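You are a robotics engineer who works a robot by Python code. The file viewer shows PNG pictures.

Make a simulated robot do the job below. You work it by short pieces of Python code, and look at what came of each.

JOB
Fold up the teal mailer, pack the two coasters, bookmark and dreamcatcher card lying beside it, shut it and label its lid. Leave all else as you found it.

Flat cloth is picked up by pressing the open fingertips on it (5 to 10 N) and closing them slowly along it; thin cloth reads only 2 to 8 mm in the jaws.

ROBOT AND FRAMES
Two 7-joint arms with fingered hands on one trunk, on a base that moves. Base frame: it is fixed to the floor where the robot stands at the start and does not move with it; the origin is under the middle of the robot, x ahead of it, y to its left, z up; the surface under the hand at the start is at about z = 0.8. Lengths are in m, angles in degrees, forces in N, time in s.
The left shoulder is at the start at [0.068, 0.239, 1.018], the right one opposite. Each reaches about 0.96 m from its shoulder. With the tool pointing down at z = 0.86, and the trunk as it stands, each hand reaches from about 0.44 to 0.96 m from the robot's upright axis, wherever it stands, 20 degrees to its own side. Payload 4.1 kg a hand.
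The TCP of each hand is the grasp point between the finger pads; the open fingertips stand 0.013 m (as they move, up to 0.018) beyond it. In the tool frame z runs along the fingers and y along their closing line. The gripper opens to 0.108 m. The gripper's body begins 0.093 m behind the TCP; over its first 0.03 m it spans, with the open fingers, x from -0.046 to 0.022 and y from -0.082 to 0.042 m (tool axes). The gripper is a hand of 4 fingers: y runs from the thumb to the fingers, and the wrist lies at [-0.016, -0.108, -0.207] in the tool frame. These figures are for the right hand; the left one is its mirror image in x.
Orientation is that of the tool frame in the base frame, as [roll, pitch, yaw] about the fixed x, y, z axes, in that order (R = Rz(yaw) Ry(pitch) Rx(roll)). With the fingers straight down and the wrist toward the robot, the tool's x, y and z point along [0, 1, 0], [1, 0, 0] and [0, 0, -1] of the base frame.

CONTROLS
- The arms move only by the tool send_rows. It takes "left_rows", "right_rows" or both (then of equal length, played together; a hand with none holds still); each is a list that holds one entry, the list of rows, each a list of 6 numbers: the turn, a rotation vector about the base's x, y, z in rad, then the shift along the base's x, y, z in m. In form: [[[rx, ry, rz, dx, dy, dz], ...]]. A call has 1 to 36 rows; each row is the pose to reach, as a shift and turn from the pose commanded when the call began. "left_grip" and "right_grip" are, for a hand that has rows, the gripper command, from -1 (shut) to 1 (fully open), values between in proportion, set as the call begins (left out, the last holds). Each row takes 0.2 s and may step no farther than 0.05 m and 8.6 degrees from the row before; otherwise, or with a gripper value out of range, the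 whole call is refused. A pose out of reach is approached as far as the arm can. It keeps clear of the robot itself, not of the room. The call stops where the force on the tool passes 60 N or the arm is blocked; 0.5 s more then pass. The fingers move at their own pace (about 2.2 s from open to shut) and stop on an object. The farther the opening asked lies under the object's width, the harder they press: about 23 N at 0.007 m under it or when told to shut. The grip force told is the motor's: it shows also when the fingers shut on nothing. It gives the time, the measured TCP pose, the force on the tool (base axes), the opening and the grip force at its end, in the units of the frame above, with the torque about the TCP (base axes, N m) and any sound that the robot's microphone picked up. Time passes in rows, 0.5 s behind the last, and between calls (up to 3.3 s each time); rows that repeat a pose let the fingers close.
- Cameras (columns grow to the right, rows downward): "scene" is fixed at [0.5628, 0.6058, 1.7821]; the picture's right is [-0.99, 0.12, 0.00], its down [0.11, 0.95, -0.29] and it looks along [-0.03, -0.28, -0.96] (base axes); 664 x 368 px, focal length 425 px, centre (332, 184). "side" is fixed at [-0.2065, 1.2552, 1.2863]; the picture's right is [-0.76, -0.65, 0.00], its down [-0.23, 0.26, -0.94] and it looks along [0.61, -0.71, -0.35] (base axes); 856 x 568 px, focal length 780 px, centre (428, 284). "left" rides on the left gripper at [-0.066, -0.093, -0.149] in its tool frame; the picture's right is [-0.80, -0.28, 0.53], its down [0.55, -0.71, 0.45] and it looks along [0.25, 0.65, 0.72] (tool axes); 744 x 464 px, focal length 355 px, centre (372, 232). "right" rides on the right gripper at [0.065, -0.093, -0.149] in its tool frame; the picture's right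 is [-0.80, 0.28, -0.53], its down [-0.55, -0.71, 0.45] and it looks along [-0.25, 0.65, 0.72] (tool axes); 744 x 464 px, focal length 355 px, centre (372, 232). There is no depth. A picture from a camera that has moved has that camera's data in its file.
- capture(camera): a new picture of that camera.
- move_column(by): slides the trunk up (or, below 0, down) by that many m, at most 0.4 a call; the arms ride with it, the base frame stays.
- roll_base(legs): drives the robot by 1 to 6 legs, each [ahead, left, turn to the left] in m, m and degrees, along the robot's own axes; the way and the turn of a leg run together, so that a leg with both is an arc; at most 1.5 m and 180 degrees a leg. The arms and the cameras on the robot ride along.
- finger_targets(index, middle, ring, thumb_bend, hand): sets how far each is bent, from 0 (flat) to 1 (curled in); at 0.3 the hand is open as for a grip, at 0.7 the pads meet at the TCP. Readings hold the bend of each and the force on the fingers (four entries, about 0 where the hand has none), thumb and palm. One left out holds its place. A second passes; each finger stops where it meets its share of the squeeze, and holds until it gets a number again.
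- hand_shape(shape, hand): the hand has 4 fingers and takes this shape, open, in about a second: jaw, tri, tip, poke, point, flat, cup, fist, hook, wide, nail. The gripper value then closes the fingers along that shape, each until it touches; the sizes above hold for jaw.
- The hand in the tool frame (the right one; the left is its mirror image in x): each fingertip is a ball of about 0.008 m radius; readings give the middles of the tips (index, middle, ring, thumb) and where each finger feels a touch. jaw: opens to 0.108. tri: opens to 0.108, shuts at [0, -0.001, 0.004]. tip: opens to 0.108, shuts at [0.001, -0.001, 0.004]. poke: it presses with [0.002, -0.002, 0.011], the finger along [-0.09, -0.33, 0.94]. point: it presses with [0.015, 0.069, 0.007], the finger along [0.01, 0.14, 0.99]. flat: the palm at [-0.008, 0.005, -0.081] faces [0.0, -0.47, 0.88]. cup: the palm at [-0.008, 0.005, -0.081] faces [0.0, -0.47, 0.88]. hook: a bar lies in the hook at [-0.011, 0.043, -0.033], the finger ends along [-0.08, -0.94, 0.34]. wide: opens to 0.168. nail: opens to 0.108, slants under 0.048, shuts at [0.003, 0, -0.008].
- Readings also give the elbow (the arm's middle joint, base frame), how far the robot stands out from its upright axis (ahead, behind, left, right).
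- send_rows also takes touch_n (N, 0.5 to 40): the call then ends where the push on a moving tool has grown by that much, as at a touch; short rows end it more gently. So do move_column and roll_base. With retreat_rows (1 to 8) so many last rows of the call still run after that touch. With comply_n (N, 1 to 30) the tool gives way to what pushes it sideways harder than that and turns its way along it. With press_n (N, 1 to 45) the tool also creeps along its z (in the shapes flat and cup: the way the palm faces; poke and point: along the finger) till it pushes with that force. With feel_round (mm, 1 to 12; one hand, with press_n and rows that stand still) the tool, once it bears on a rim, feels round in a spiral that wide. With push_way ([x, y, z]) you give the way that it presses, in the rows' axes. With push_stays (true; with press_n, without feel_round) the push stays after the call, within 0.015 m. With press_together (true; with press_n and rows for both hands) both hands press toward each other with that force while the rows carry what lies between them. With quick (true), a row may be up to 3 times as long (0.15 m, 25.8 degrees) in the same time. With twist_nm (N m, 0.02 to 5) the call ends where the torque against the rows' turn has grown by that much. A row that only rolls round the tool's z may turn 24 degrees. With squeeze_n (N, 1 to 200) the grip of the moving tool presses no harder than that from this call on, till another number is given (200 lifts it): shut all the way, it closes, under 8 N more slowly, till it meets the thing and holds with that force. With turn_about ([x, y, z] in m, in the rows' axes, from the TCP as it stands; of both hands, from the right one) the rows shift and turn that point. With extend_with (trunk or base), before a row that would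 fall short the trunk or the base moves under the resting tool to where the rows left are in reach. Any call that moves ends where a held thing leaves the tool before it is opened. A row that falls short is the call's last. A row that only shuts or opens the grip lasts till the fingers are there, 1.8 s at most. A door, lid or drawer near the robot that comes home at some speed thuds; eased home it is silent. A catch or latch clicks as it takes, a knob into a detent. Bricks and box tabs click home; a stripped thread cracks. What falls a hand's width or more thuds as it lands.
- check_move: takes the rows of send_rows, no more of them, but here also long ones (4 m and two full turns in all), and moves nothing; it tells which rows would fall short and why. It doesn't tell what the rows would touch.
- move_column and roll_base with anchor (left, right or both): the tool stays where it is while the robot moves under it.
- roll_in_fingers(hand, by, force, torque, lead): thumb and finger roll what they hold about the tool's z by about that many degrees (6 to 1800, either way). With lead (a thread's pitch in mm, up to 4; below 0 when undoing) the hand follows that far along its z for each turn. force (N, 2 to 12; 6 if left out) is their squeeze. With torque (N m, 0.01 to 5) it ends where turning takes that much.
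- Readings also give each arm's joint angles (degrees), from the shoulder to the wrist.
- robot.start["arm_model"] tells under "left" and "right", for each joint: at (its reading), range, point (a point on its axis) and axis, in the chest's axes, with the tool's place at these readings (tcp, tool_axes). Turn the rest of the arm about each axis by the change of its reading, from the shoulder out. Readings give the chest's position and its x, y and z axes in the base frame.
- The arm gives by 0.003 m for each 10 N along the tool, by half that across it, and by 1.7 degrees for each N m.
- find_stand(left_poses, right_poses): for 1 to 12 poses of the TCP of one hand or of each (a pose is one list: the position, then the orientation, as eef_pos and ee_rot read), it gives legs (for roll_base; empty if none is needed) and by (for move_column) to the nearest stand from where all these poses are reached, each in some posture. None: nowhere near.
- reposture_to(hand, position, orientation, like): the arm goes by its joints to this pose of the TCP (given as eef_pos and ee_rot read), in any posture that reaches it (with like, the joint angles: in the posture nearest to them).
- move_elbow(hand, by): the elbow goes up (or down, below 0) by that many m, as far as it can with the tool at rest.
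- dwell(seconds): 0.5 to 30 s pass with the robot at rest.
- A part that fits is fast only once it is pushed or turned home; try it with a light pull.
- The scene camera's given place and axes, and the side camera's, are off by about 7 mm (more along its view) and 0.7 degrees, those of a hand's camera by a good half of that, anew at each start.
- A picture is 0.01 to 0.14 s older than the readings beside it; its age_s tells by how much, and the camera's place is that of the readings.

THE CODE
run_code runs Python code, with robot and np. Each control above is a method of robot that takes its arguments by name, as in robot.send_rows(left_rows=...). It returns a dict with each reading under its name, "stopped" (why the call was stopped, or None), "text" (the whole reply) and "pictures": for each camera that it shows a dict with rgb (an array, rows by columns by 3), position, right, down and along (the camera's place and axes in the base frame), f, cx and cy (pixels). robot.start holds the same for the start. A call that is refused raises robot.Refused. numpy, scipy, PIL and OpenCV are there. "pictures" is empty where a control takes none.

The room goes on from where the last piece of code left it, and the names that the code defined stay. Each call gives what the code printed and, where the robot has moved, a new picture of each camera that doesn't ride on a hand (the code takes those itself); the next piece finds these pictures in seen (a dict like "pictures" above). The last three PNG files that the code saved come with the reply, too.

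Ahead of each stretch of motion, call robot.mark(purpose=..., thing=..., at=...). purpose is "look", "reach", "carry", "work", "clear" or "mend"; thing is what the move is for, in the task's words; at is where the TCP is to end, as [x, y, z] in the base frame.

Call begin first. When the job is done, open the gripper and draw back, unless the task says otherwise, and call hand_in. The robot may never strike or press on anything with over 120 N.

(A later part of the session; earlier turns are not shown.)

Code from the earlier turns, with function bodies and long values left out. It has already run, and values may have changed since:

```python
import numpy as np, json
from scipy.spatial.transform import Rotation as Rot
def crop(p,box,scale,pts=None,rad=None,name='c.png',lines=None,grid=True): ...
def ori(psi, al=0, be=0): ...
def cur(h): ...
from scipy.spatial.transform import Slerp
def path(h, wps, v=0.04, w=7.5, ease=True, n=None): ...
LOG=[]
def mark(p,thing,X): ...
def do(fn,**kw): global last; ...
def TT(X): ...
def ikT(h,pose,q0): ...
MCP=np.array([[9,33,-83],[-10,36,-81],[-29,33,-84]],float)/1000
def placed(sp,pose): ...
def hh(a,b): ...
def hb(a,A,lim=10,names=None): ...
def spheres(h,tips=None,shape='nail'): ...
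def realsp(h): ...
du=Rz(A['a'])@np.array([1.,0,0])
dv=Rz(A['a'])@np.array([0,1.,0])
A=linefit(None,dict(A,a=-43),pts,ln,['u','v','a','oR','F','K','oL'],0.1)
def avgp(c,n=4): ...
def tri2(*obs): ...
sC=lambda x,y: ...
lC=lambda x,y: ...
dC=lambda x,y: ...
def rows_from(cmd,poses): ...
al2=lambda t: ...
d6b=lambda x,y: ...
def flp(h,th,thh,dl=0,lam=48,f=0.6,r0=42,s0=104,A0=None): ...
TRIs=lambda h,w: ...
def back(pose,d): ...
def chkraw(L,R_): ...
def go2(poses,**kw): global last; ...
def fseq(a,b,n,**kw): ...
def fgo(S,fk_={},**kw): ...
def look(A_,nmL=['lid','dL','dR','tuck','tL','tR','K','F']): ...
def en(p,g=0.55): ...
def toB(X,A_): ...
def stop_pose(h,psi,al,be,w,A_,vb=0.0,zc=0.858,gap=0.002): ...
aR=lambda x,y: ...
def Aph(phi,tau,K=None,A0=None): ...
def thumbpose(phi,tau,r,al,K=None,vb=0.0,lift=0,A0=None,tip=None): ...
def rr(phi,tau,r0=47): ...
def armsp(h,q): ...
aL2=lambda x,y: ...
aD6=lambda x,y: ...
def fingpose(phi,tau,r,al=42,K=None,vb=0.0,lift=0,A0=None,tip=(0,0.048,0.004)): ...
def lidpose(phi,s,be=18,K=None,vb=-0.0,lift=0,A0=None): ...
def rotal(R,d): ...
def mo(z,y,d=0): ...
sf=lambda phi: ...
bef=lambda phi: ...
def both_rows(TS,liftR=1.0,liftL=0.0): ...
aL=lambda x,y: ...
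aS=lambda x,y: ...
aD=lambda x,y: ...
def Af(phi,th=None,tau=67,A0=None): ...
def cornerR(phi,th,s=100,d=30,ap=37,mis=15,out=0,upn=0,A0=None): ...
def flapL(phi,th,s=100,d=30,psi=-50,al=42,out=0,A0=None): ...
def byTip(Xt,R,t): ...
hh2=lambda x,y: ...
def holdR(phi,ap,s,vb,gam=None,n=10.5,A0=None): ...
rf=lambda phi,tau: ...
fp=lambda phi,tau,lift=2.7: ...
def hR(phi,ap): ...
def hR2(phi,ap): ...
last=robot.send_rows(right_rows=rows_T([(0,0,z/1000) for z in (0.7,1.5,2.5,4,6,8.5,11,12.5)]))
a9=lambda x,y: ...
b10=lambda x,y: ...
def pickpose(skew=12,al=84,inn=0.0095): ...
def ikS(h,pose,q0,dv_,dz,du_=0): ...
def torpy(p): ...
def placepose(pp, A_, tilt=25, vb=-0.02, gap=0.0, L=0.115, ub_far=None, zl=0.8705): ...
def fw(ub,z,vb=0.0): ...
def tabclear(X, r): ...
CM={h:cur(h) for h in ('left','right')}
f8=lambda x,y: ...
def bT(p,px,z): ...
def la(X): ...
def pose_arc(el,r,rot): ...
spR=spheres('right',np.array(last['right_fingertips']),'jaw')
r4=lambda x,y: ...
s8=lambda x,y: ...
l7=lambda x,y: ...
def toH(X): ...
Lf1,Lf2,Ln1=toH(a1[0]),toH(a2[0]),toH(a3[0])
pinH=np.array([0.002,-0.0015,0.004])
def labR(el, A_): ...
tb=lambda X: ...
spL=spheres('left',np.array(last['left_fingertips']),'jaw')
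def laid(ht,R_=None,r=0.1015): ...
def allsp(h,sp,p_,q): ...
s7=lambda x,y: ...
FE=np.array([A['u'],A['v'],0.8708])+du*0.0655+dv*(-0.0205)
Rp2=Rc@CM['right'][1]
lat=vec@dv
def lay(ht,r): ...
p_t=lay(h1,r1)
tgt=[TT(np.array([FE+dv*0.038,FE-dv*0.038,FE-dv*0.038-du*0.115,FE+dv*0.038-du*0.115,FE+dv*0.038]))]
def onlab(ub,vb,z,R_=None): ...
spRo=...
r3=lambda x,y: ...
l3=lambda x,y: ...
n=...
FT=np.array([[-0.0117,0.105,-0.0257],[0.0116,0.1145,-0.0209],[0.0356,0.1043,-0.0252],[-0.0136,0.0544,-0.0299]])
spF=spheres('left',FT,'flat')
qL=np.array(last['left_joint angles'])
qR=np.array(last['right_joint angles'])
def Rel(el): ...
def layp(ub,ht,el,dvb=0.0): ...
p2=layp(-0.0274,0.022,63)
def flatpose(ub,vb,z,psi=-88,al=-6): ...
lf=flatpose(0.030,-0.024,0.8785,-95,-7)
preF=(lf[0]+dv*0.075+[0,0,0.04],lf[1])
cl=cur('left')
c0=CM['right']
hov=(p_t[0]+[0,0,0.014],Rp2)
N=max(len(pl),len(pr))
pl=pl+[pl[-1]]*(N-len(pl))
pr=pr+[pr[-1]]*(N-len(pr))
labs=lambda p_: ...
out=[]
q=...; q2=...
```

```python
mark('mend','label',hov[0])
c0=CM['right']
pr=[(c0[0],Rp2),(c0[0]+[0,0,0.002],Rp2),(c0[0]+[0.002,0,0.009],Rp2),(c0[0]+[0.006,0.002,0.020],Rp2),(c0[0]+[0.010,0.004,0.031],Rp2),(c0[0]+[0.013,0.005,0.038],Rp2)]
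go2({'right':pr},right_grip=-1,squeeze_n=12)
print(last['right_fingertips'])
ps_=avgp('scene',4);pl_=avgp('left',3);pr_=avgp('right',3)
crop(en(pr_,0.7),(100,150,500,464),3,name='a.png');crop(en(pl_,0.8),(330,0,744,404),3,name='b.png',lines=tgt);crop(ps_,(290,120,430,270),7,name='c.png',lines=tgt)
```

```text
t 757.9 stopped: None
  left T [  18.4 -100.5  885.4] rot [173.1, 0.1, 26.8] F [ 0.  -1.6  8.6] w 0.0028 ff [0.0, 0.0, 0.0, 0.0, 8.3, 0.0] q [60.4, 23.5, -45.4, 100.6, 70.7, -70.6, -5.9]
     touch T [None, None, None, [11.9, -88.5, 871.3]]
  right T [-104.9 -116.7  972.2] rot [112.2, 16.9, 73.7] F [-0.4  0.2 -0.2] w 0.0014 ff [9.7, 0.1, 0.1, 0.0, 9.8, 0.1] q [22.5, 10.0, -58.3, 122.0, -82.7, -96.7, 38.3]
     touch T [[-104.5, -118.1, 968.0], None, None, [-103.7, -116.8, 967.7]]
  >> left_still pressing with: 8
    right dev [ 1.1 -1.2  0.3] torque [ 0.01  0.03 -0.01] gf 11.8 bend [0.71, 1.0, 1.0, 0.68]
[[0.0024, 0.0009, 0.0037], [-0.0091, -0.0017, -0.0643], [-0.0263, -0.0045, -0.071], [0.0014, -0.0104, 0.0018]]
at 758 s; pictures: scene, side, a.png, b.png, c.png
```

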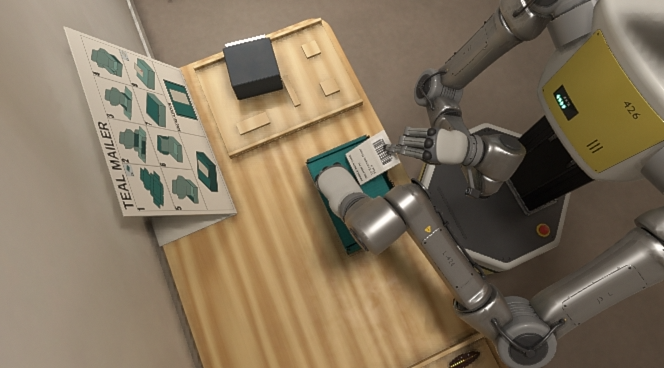

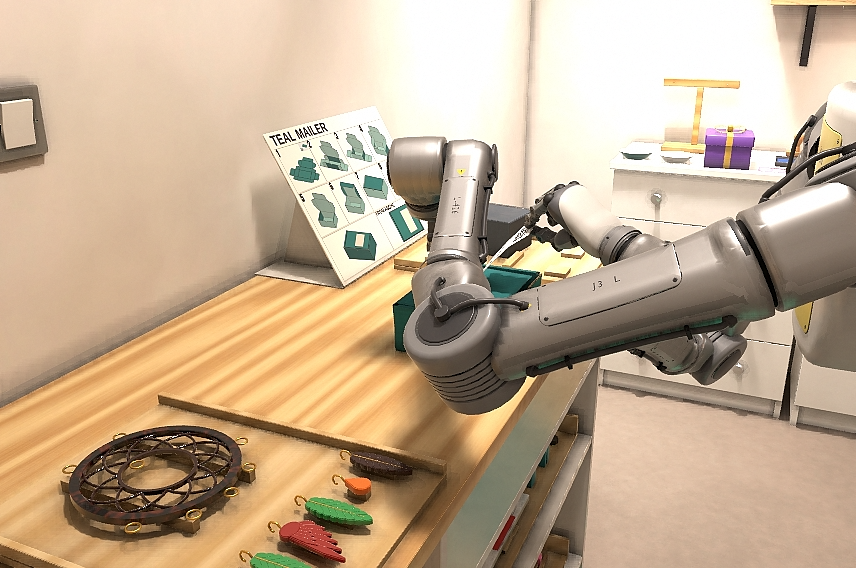

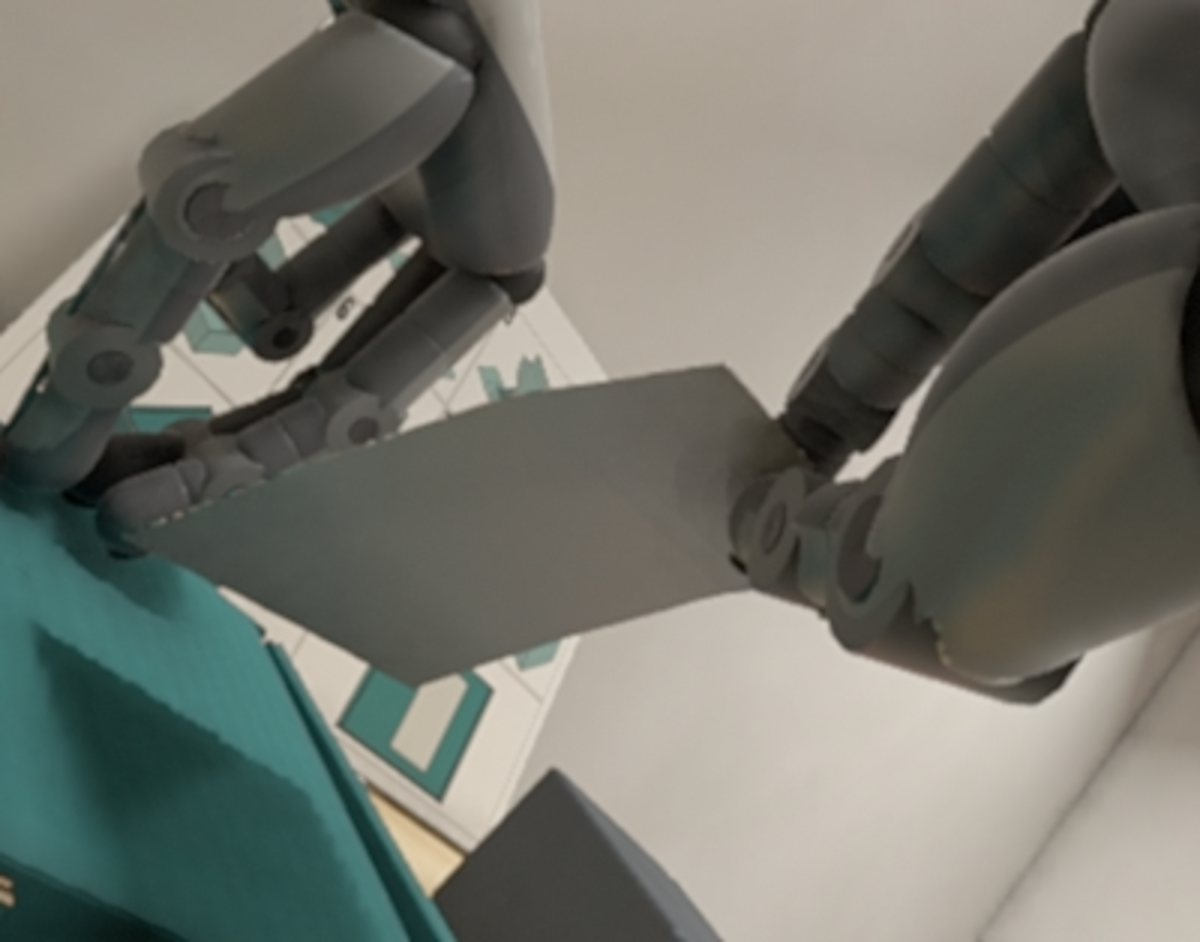

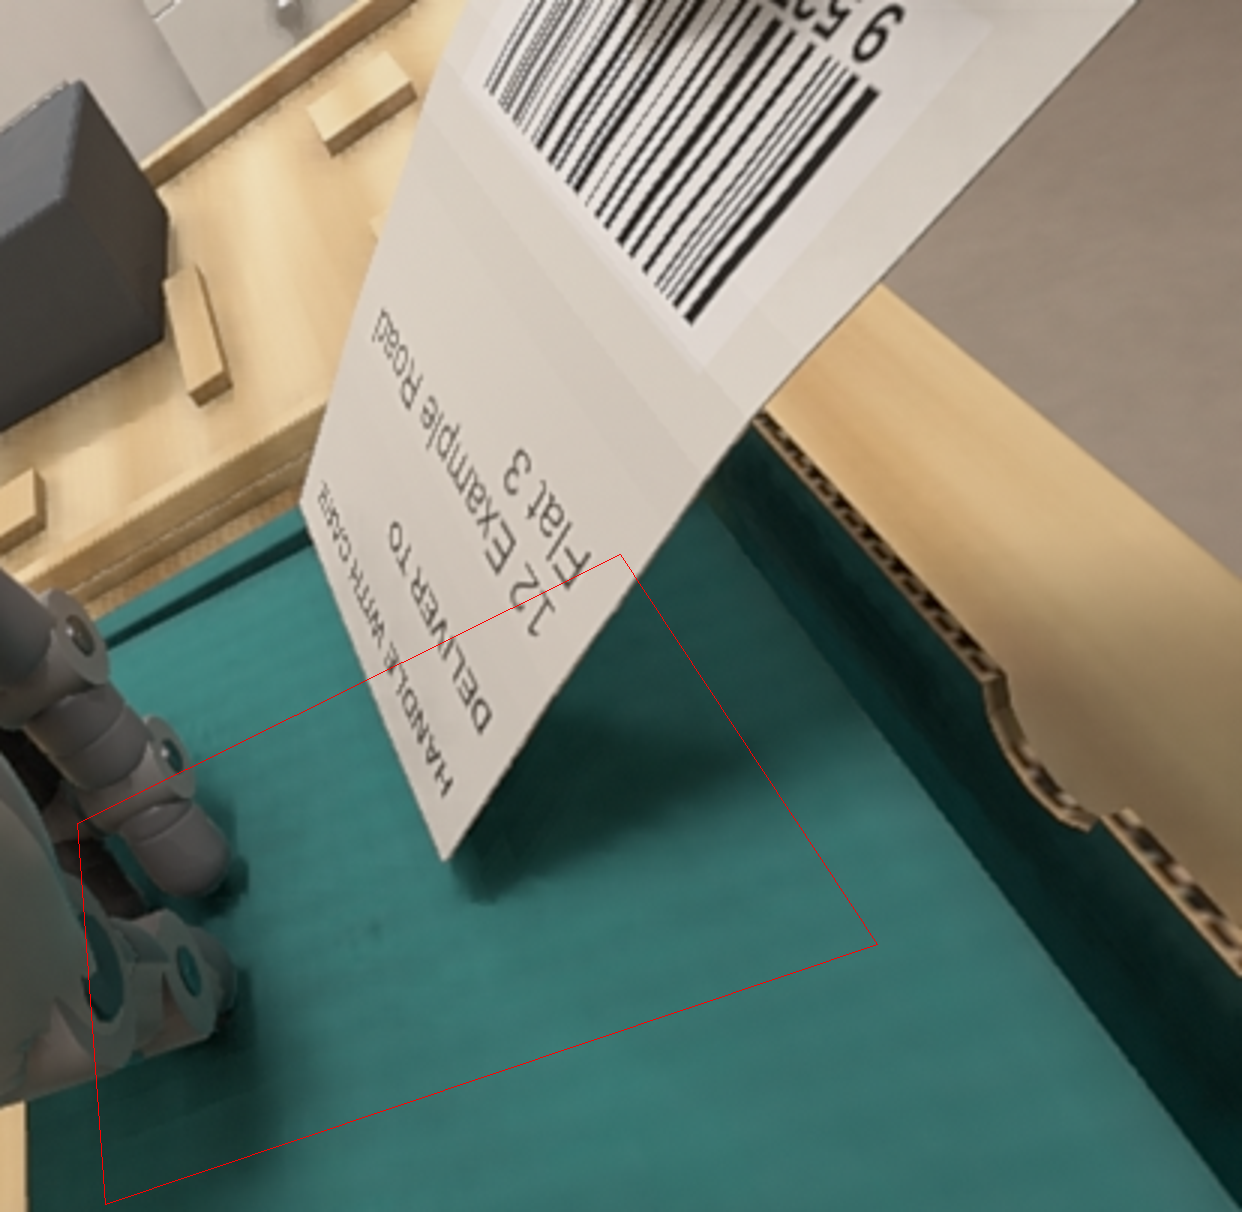

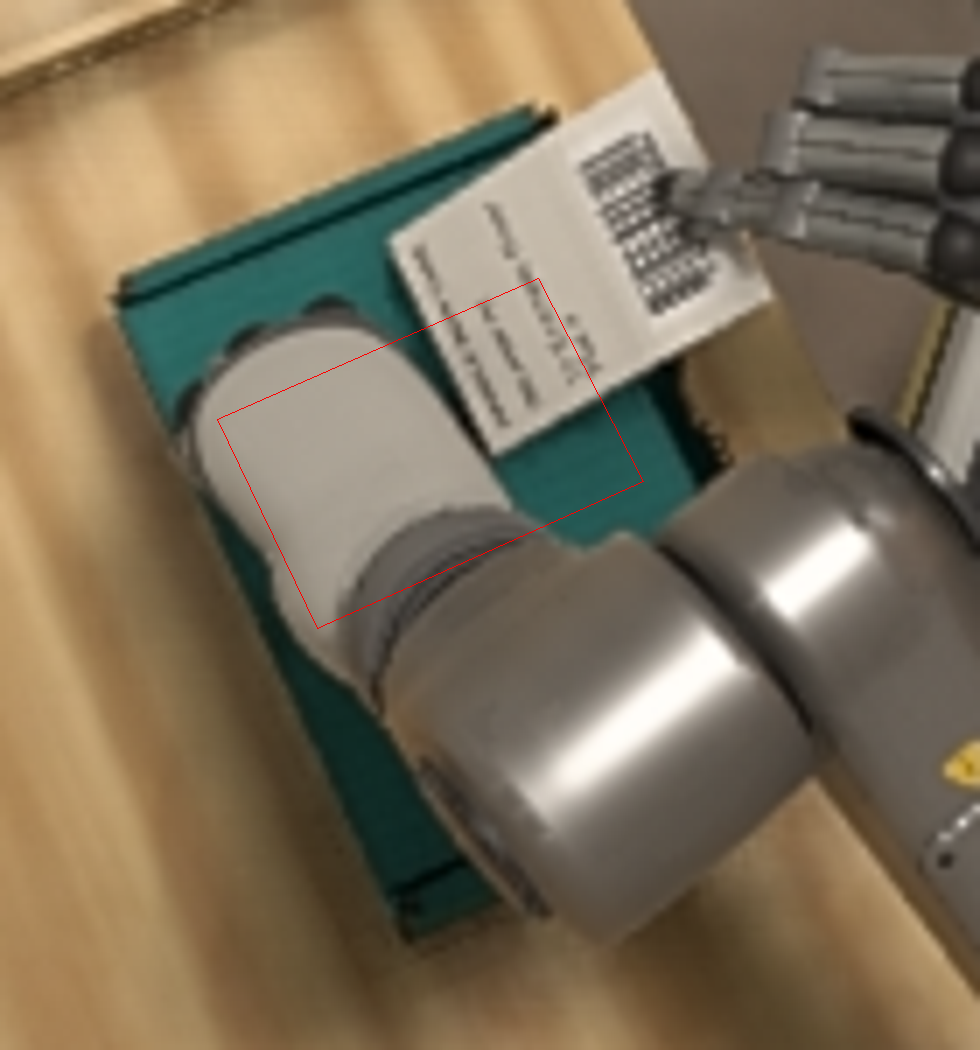

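```python
l3b=lambda x,y:np.array([330+x/3,y/3])
b1=tri2((pr_,r3(143,530)),(ps_,s7(495,457)),(pl_,l3b(446,861)));b2=tri2((pr_,r3(415,686)),(ps_,s7(386,236)),(pl_,l3b(299,501)));b3=tri2((pr_,r3(722,364)),(ps_,s7(774,298)))
for o in (b1,b2,b3): print((tb(o[0]/1000)*1000).round(1),o[1])
h0=cur('right');Lf1,Lf2,Ln1=toH(b1[0]),toH(b2[0]),toH(b3[0]);Lfm=(Lf1+Lf2)/2
tp_=np.array(last['right_fingertips']);pinH=(tp_[0]+tp_[3])/2
pin0=h0[0]+h0[1]@pinH;vec=pin0-(b1[0]+b2[0])/2000
print('pin',tb(pin0)*1000,'vec',vec@du,vec@dv,vec[2],np.linalg.norm(vec),'width',np.linalg.norm(b1[0]-b2[0]),'len',np.linalg.norm(b1[0]-b3[0]))
el0=np.degrees(np.arctan2((b3[0]-b1[0])[2],-(b3[0]-b1[0])@du));print(el0)
Rn=labR(el0,A);print(np.degrees(Rot.from_matrix(Rn@h0[1].T).as_rotvec()))
```

```text
[ -7.3  -6.3 888.5] [[-3.6, -1.1], [0.2, -0.4], [-0.8, -2.0]]
[ -5.6 -83.6 896.7] [[0.1, 0.8], [0.1, 0.2], [-1.0, -0.5]]
[-86.5   3.2 966.2] [[0.8, 0.4], [-0.1, 0.2]]
pin [-79.16657013 -34.31461266 966.44552066] vec -0.07273813927050855 0.010650015404191904 0.07384552066423478 0.10419894747461392 width 77.78412434423876 len 111.33885215862433
44.46130298420802
[ 6.0585959  -0.20833903 -1.25426013]
at 758 s; pictures: none, as the robot has not moved
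```

```python
Rp2=Rn
nW=Rn@(tp_[0]-tp_[3]);nW/=np.linalg.norm(nW);print('pinch normal',nW@du,nW@dv,nW[2],np.degrees(np.arctan2(nW@du,nW[2])))
off=CM['right'][0]-h0[0]
hov=(FE+[0,0,0.014]-Rp2@Lfm,Rp2);print(hov[0])
cl=cur('left');CM['left']=cl
pl=path('left',[(cl[0]+[0,0.006,0.022],cl[1]),(cl[0]+[-0.008,0.08,0.04],Slerp([0,1],Rot.from_matrix([cl[1],lf[1]]))(0.5).as_matrix()),preF],0.03,6)
c0=CM['right']
pr=path('right',[(c0[0]*0.6+hov[0]*0.4+[0,0,0.005],Rp2),hov],0.014,6)
pr=[c0]*(len(pl)-len(pr))+pr;print(len(pl),len(pr))
print(robot.check_move(right_rows=rows_from(CM['right'],pr),left_rows=rows_from(CM['left'],pl))['text'].split('\n')[0])
out=[(hh(placed(spR,a_),placed(spL,b_))[0],hh(labs(a_),placed(spL,b_))[0],round(float(labs(a_)[0][:,2].min()),3)) for a_,b_ in zip(pr,pl)];print(out)
if min(o[1] for o in out)>15:
    go2({'right':pr,'left':pl})
    do('hand_shape',shape='flat',hand='left')
    print(last['left_fingertips'])
    ps_=avgp('scene',4);pl_=avgp('left',3);pr_=avgp('right',3)
    c_=cur('right');LL=[TT(c_[0]+np.array([Ln1,Lf1,Lf2,Ln1+Lf2-Lf1,Ln1])@c_[1].T)]
    crop(en(pr_,0.7),(100,150,500,464),3,name='a.png',lines=LL+tgt);crop(en(pl_,0.8),(330,0,744,404),3,name='b.png',lines=LL+tgt);crop(ps_,(290,120,430,270),7,name='c.png',lines=LL+tgt)
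```

```text
pinch normal 0.6132900337599393 -0.11583911810490267 0.7813172423589607 38.12991716011094
[-0.0335084  -0.09806978  0.96481225]
9 9
every row is in reach
[(74, 37, 0.889), (88, 41, 0.889), (86, 37, 0.89), (81, 42, 0.893), (79, 51, 0.894), (80, 65, 0.892), (84, 81, 0.89), (88, 94, 0.886), (91, 100, 0.885)]
t 760.2 stopped: None
  left T [  2.1  89.2 907. ] rot [-173.2, -0.4, 11.7] F [ 0.2 -0.2 -0.2] w 0.0029 ff [0.1, 0.0, 0.1, 0.1, 0.0, 0.1] q [60.4, 41.9, -39.6, 106.8, 91.2, -87.4, -25.9]
  right T [-31.9 -98.2 964.4] rot [115.4, 12.1, 73.1] F [-0.4 -0.5  0.5] w 0.0014 ff [9.5, 0.1, 0.1, 0.1, 9.7, 0.1] q [27.7, 6.8, -51.7, 110.5, -76.6, -95.2, 48.1]
     touch T [[-30.2, -99.1, 959.2], None, None, [-30.6, -98.0, 959.9]]
    right dev [ 1.6 -0.1 -0.4] torque [ 0.04 -0.01 -0.01] gf 12.2 bend [0.71, 1.0, 1.0, 0.68]
    left dev [-0.3  2.5 -4.7] torque [-0.02 -0.02  0.02] gf 0.0 bend [0.68, 0.69, 0.95, 0.69]
t 761.1 stopped: None
  left T [  1.9  89.5 907.3] rot [-173.1, -0.3, 11.7] F [ 0.3 -0.1  0.5] w 0.1036 ff [0.1, 0.0, 0.0, 0.1, 0.0, 0.0] q [60.4, 41.9, -39.5, 106.8, 91.2, -87.5, -25.8]
  right T [-32.1 -97.8 964.6] rot [115.4, 12.1, 73.1] F [-0.3 -0.6  0. ] w 0.0014 ff [9.6, 0.0, 0.0, 0.1, 9.7, 0.0] q [27.8, 6.7, -51.7, 110.5, -76.6, -95.2, 48.1]
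     touch T [[-30.8, -98.5, 960.4], None, None, [-30.9, -97.7, 959.8]]
[[-0.012, 0.1013, -0.0231], [0.011, 0.1069, -0.014], [0.0338, 0.0963, -0.0175], [-0.013, 0.0497, -0.0261]]
at 761 s; pictures: scene, side, a.png, b.png, c.png
```

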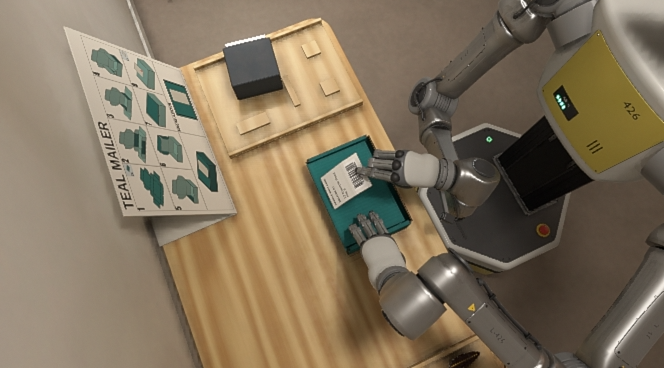

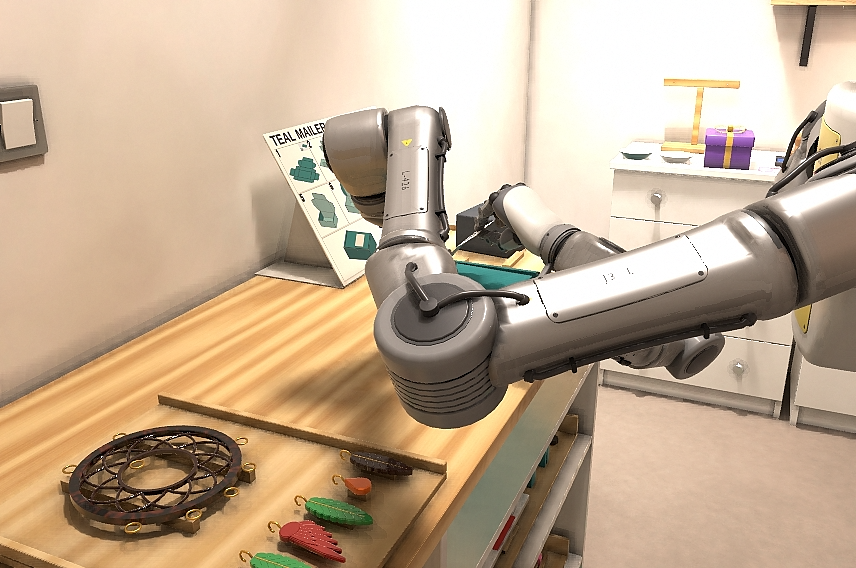

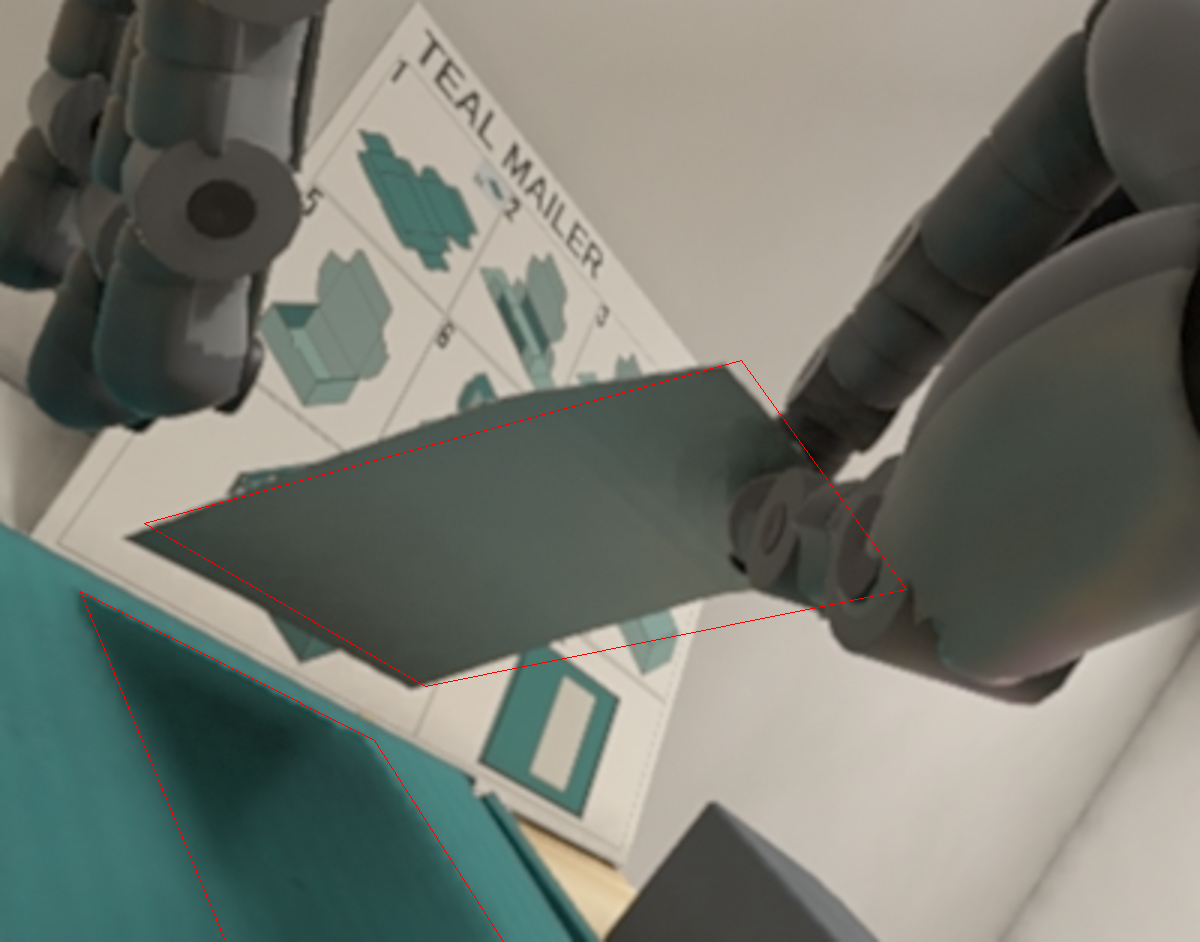

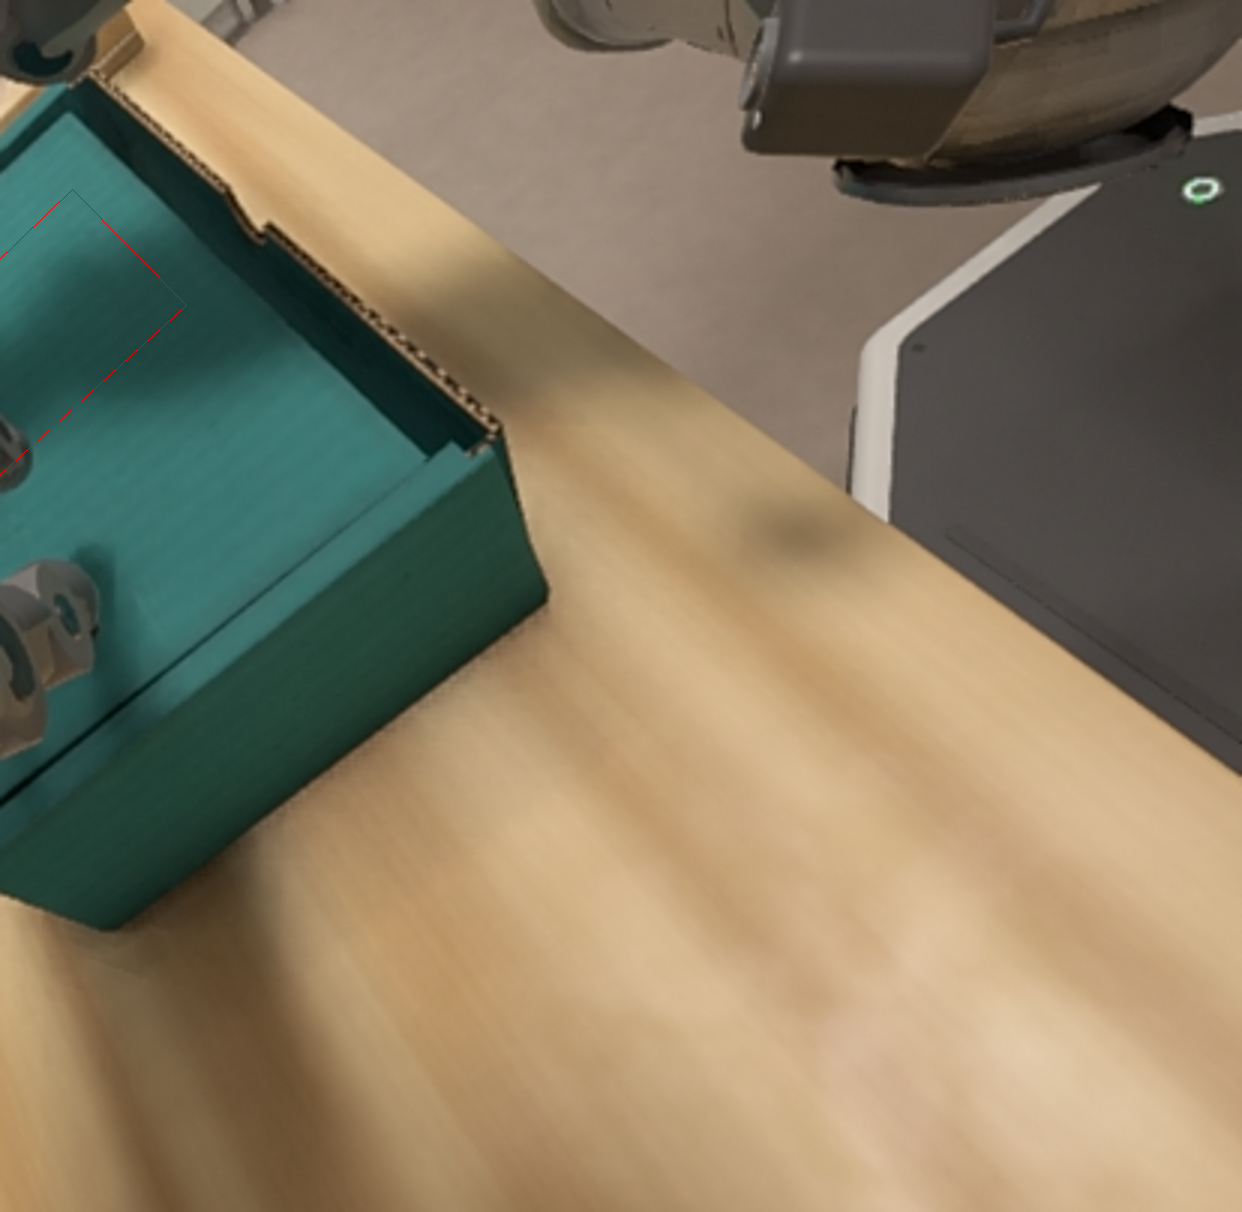

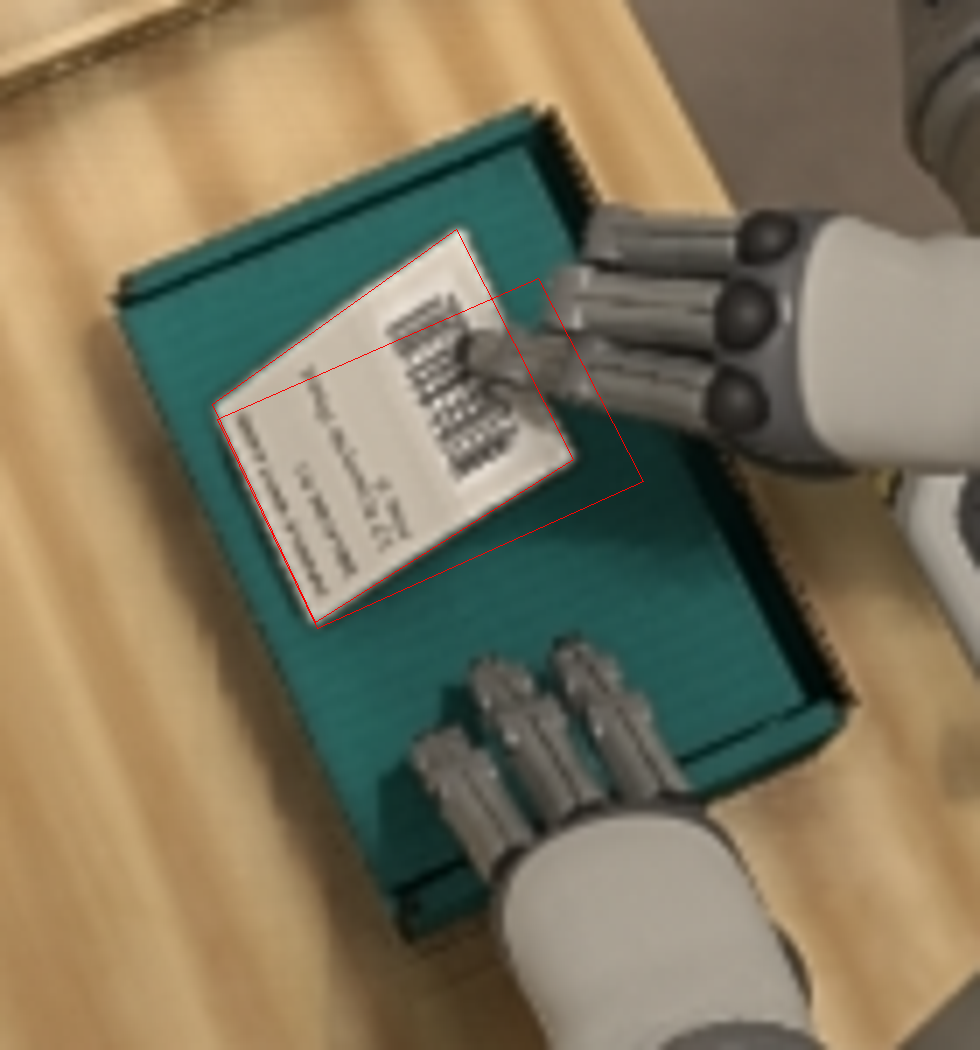

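```python
b1=tri2((pr_,r3(125,538)),(ps_,s7(314,629)));b2=tri2((pr_,r3(413,689)),(ps_,s7(210,407)));b3=tri2((pr_,r3(723,364)),(ps_,s7(577,459)))
for o in (b1,b2,b3): print((tb(o[0]/1000)*1000).round(1),o[1])
c_=cur('right');off=CM['right'][0]-c_[0];pin0=c_[0]+c_[1]@pinH;fm=(b1[0]+b2[0])/2000;vec=pin0-fm
print('vec',vec@du,vec@dv,vec[2],np.linalg.norm(vec))
lat=vec@dv;Rp2=CM['right'][1]
def lay2(ub,ht,rot):
    R_=Rot.from_rotvec(dv*np.radians(rot)).as_matrix()@Rp2
    X=np.array([A['u'],A['v'],0.8708+ht])+du*ub+dv*(-0.0205+lat);return (X-R_@pinH+off*0.5,R_)
h1=vec[2];u1=0.0662+vec@du;r1=np.hypot(vec@du,vec[2])
arc=lambda h,r:0.0662-np.sqrt(r*r-h*h)
pr=[lay2(u1,h1+0.009,0),lay2(u1,h1+0.003,0),lay2(arc(h1-0.003,r1),h1-0.003,0),lay2(arc(0.064,0.1043),0.064,1),lay2(arc(0.056,0.1043),0.056,2.5),lay2(arc(0.048,0.104),0.048,4),lay2(arc(0.041,0.1035),0.041,6),lay2(-0.0302,0.034,8.5),lay2(-0.0295,0.028,11),lay2(-0.0283,0.024,13),lay2(-0.0275,0.0222,14)]
print(robot.check_move(right_rows=rows_from(CM['right'],pr))['text'].split('\n')[0])
q=np.array(last['right_joint angles'])
for p_ in pr[1::3]:
    q=ikT('right',p_,q)[0];s=armsp('right',q)
    print((p_[0]*1000).round(),hb(placed(spRo,p_),A,40,['lid','F','oR','oL']),round(tabclear(s[0],s[1]).min()*1000))
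mark('carry','label',pr[-1][0])
go2({'right':pr})
ps_=avgp('scene',4);pl_=avgp('left',3);pr_=avgp('right',3)
crop(en(pr_,0.7),(100,150,500,464),3,name='a.png',lines=tgt);crop(en(pl_,0.8),(130,0,530,300),3.5,name='b.png',lines=tgt);crop(ps_,(290,120,430,270),7,name='c.png',lines=tgt)
```

```text
[ 67.5  18.6 880.4] [[-0.9, -0.4], [0.0, -0.2]]
[ 67.7 -59.6 882.6] [[0.7, 0.3], [-0.1, 0.2]]
[-12.8  22.4 960.5] [[3.0, 1.4], [-0.3, 0.6]]
vec -0.07365652814808876 0.004618012690945131 0.0773528453709249 0.10691151886968094
every row is in reach
[-34. -98. 957.] {} 68
[-48. -98. 933.] {'lid': (37, 't2')} 62
[-56. -98. 911.] {'lid': (18, 't2'), 'F': (22, 't2')} 68
[-53. -98. 899.] {'lid': (9, 't2'), 'F': (17, 't2')} 72
t 763.8 stopped: None
  left T [  1.9  89.6 907.2] rot [-173.1, -0.3, 11.7] F [-0.1  0.   0.1] w 0.1036 ff [0.1, 0.0, 0.0, 0.0, 0.0, 0.0] q [60.4, 41.9, -39.6, 106.7, 91.2, -87.5, -25.9]
  right T [-52.4 -98.1 897.4] rot [127.8, 19.7, 76.5] F [-0.5 -0.8  1.3] w 0.0014 ff [10.0, 0.0, 0.0, 0.0, 10.0, 0.0] q [21.8, 4.5, -52.5, 111.5, -70.8, -97.8, 42.1]
     touch T [[-51.3, -97.8, 892.0], None, None, [-52.5, -98.0, 892.5]]
    right dev [ 0.4  0.1 -1.5] torque [-0.    0.02  0.03] gf 11.9 bend [0.71, 1.0, 1.0, 0.68]
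at 764 s; pictures: scene, side, a.png, b.png, c.png
```

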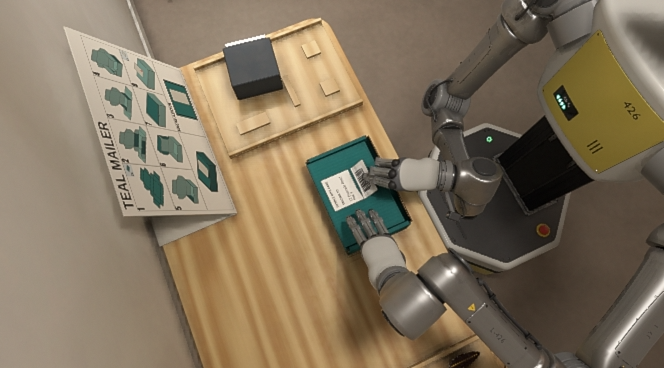

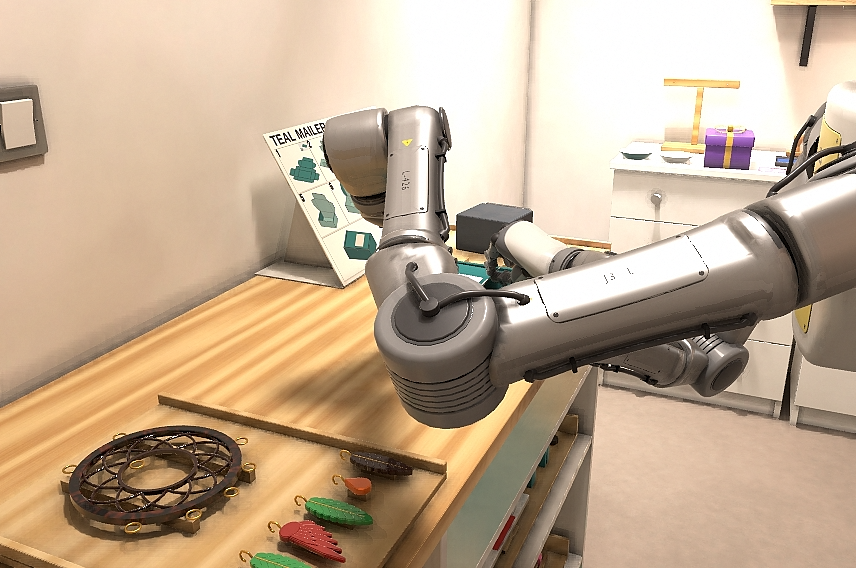

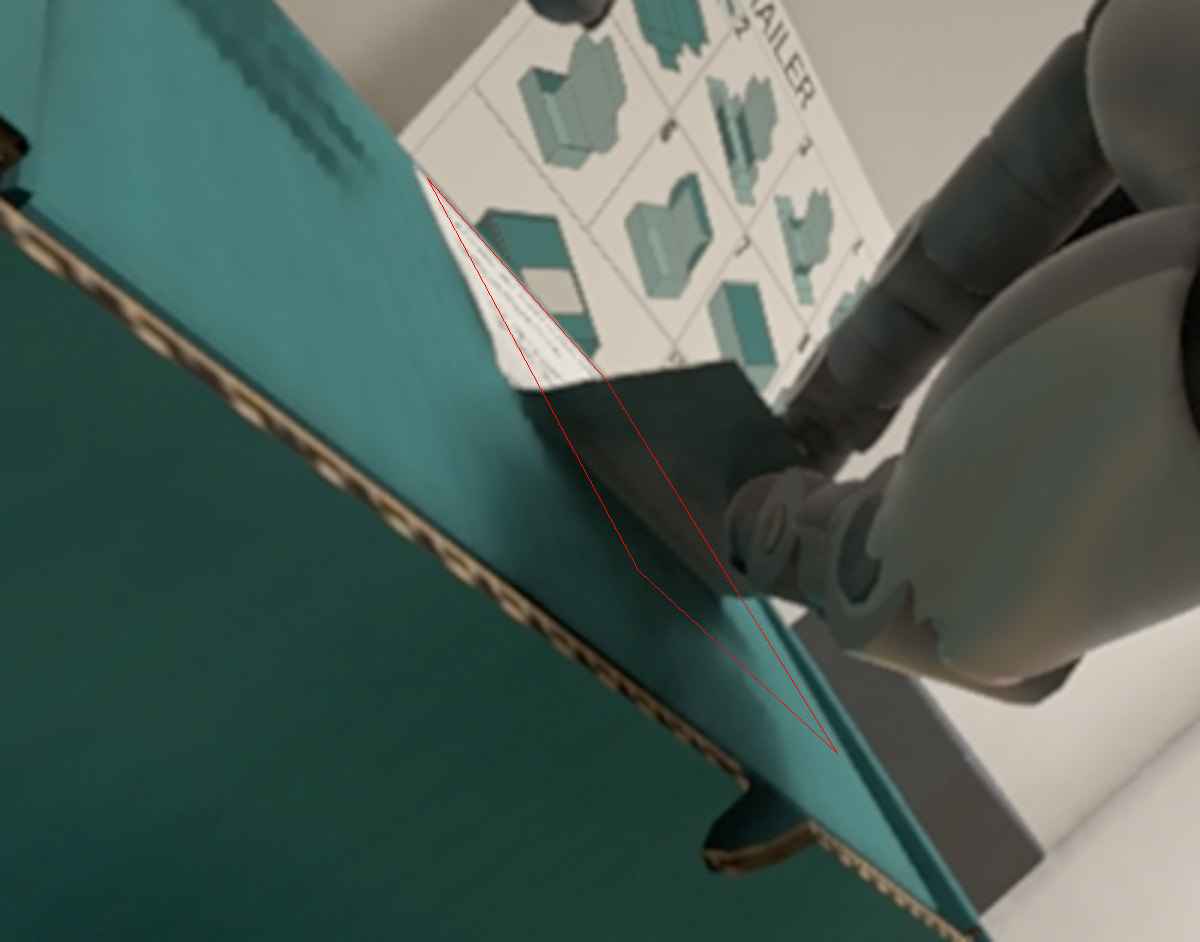

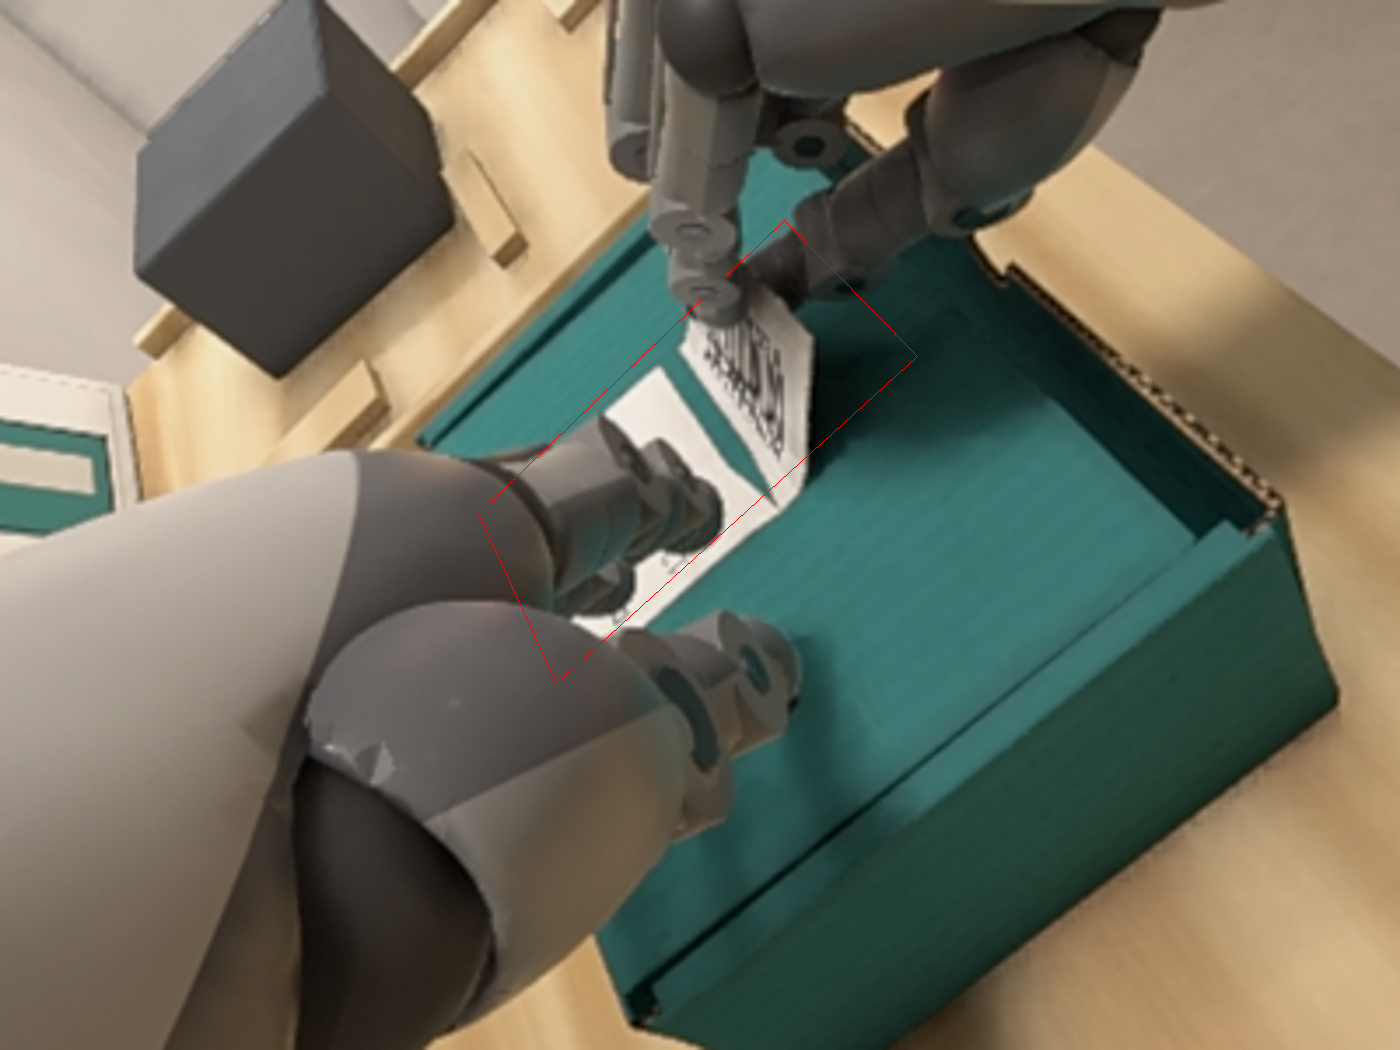

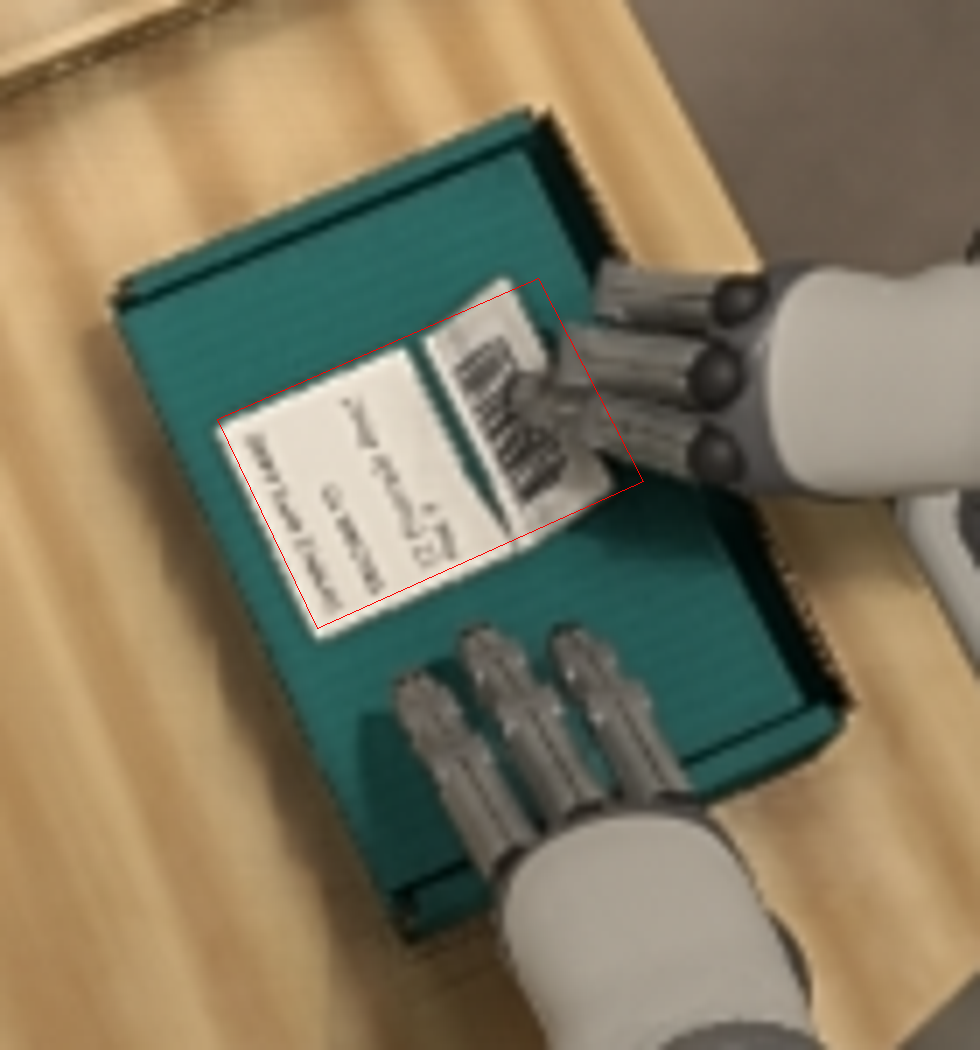

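```python
FT=np.array(last['left_fingertips']);print(FT)
spF=spheres('left',FT,'flat');CM['left']=cur('left')
lf=flatpose(0.0295,-0.023,0.8712+0.008+0.004,-95,-7)
pl=path('left',[(lf[0]+dv*0.012+[0,0,0.012],lf[1]),lf],0.02,6)
print([hh(placed(spF,p_),realsp('right')) for p_ in pl],[(tb(lf[0]+lf[1]@t)*1000).round().tolist() for t in FT])
mark('work','label',lf[0]-[0,0,0.008])
go2({'left':pl})
go2({'left':[CM['left']]*9},press_n=14,push_way=[0,0,-1],push_stays=True)
print(last['left_fingertips'])
ps_=avgp('scene',4);pl_=avgp('left',3);pr_=avgp('right',3)
crop(en(pr_,0.7),(100,100,500,464),3,name='a.png');crop(en(pl_,0.8),(200,0,600,300),3.5,name='b.png',lines=tgt);crop(ps_,(290,120,430,270),7,name='c.png',lines=tgt)
```

```text
[[-0.0125  0.104  -0.0258]
 [ 0.0101  0.1145 -0.0209]
 [ 0.0343  0.1055 -0.0265]
 [-0.0141  0.0539 -0.0303]]
[(46, 'i3', 'i1'), (35, 'i3', 'i2'), (27, 'i3', 'i2'), (21, 'i3', 'i3'), (18, 'i3', 'i3'), (17, 'i3', 'i3')] [[8.0, -11.0, 889.0], [29.0, -23.0, 883.0], [54.0, -17.0, 890.0], [11.0, 38.0, 900.0]]
t 765.5 stopped: None
  left T [  4.9  11.7 877.9] rot [-173.0, 0.4, 11.7] F [-0.8  1.   0.1] w 0.1036 ff [0.0, 0.0, 0.1, 0.0, 0.0, 0.1] q [62.5, 32.7, -45.2, 102.0, 84.9, -84.6, -22.5]
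  right T [-52.3 -98.2 897.4] rot [127.8, 19.7, 76.5] F [-0.4  1.2  0.5] w 0.0018 ff [9.8, 0.0, 0.0, 0.1, 10.1, 0.0] q [21.8, 4.5, -52.6, 111.5, -70.8, -97.8, 42.2]
     touch T [[-51.6, -97.6, 892.3], None, None, [-52.2, -97.3, 892.0]]
    left dev [ 0.5 -0.9  1.5] torque [0.02 0.   0.01] gf 0.1 bend [0.0, 0.0, 0.0, 0.3]
t 767.8 stopped: None
  left T [  4.3  11.1 860.6] rot [-175.6, -0.1, 11.9] F [ 1.2  2.  12.2] w 0.1036 ff [0.0, 11.6, 0.1, 0.0, 0.1, 0.1] q [60.0, 32.7, -44.9, 102.1, 84.0, -81.8, -24.4]
     touch T [None, [5.0, -107.9, 870.6], None, None]
  right T [-52.6 -98.1 897.4] rot [127.9, 19.7, 76.5] F [-0.7 -0.8  1.6] w 0.0015 ff [9.4, 0.0, 0.0, 0.0, 9.6, 0.0] q [21.8, 4.6, -52.5, 111.4, -70.7, -97.7, 42.3]
     touch T [[-52.7, -98.9, 892.2], None, None, [-52.6, -98.2, 892.0]]
  >> left_still pressing with: 14
    left dev [ -0.1  -1.4 -15.8] torque [-1.44  0.01  0.01] gf 0.1 bend [0.0, 0.0, 0.0, 0.3]
[[-0.0125, 0.104, -0.0258], [0.0124, 0.1162, -0.0243], [0.035, 0.1057, -0.0263], [-0.0141, 0.0539, -0.0303]]
at 768 s; pictures: scene, side, a.png, b.png, c.png
```

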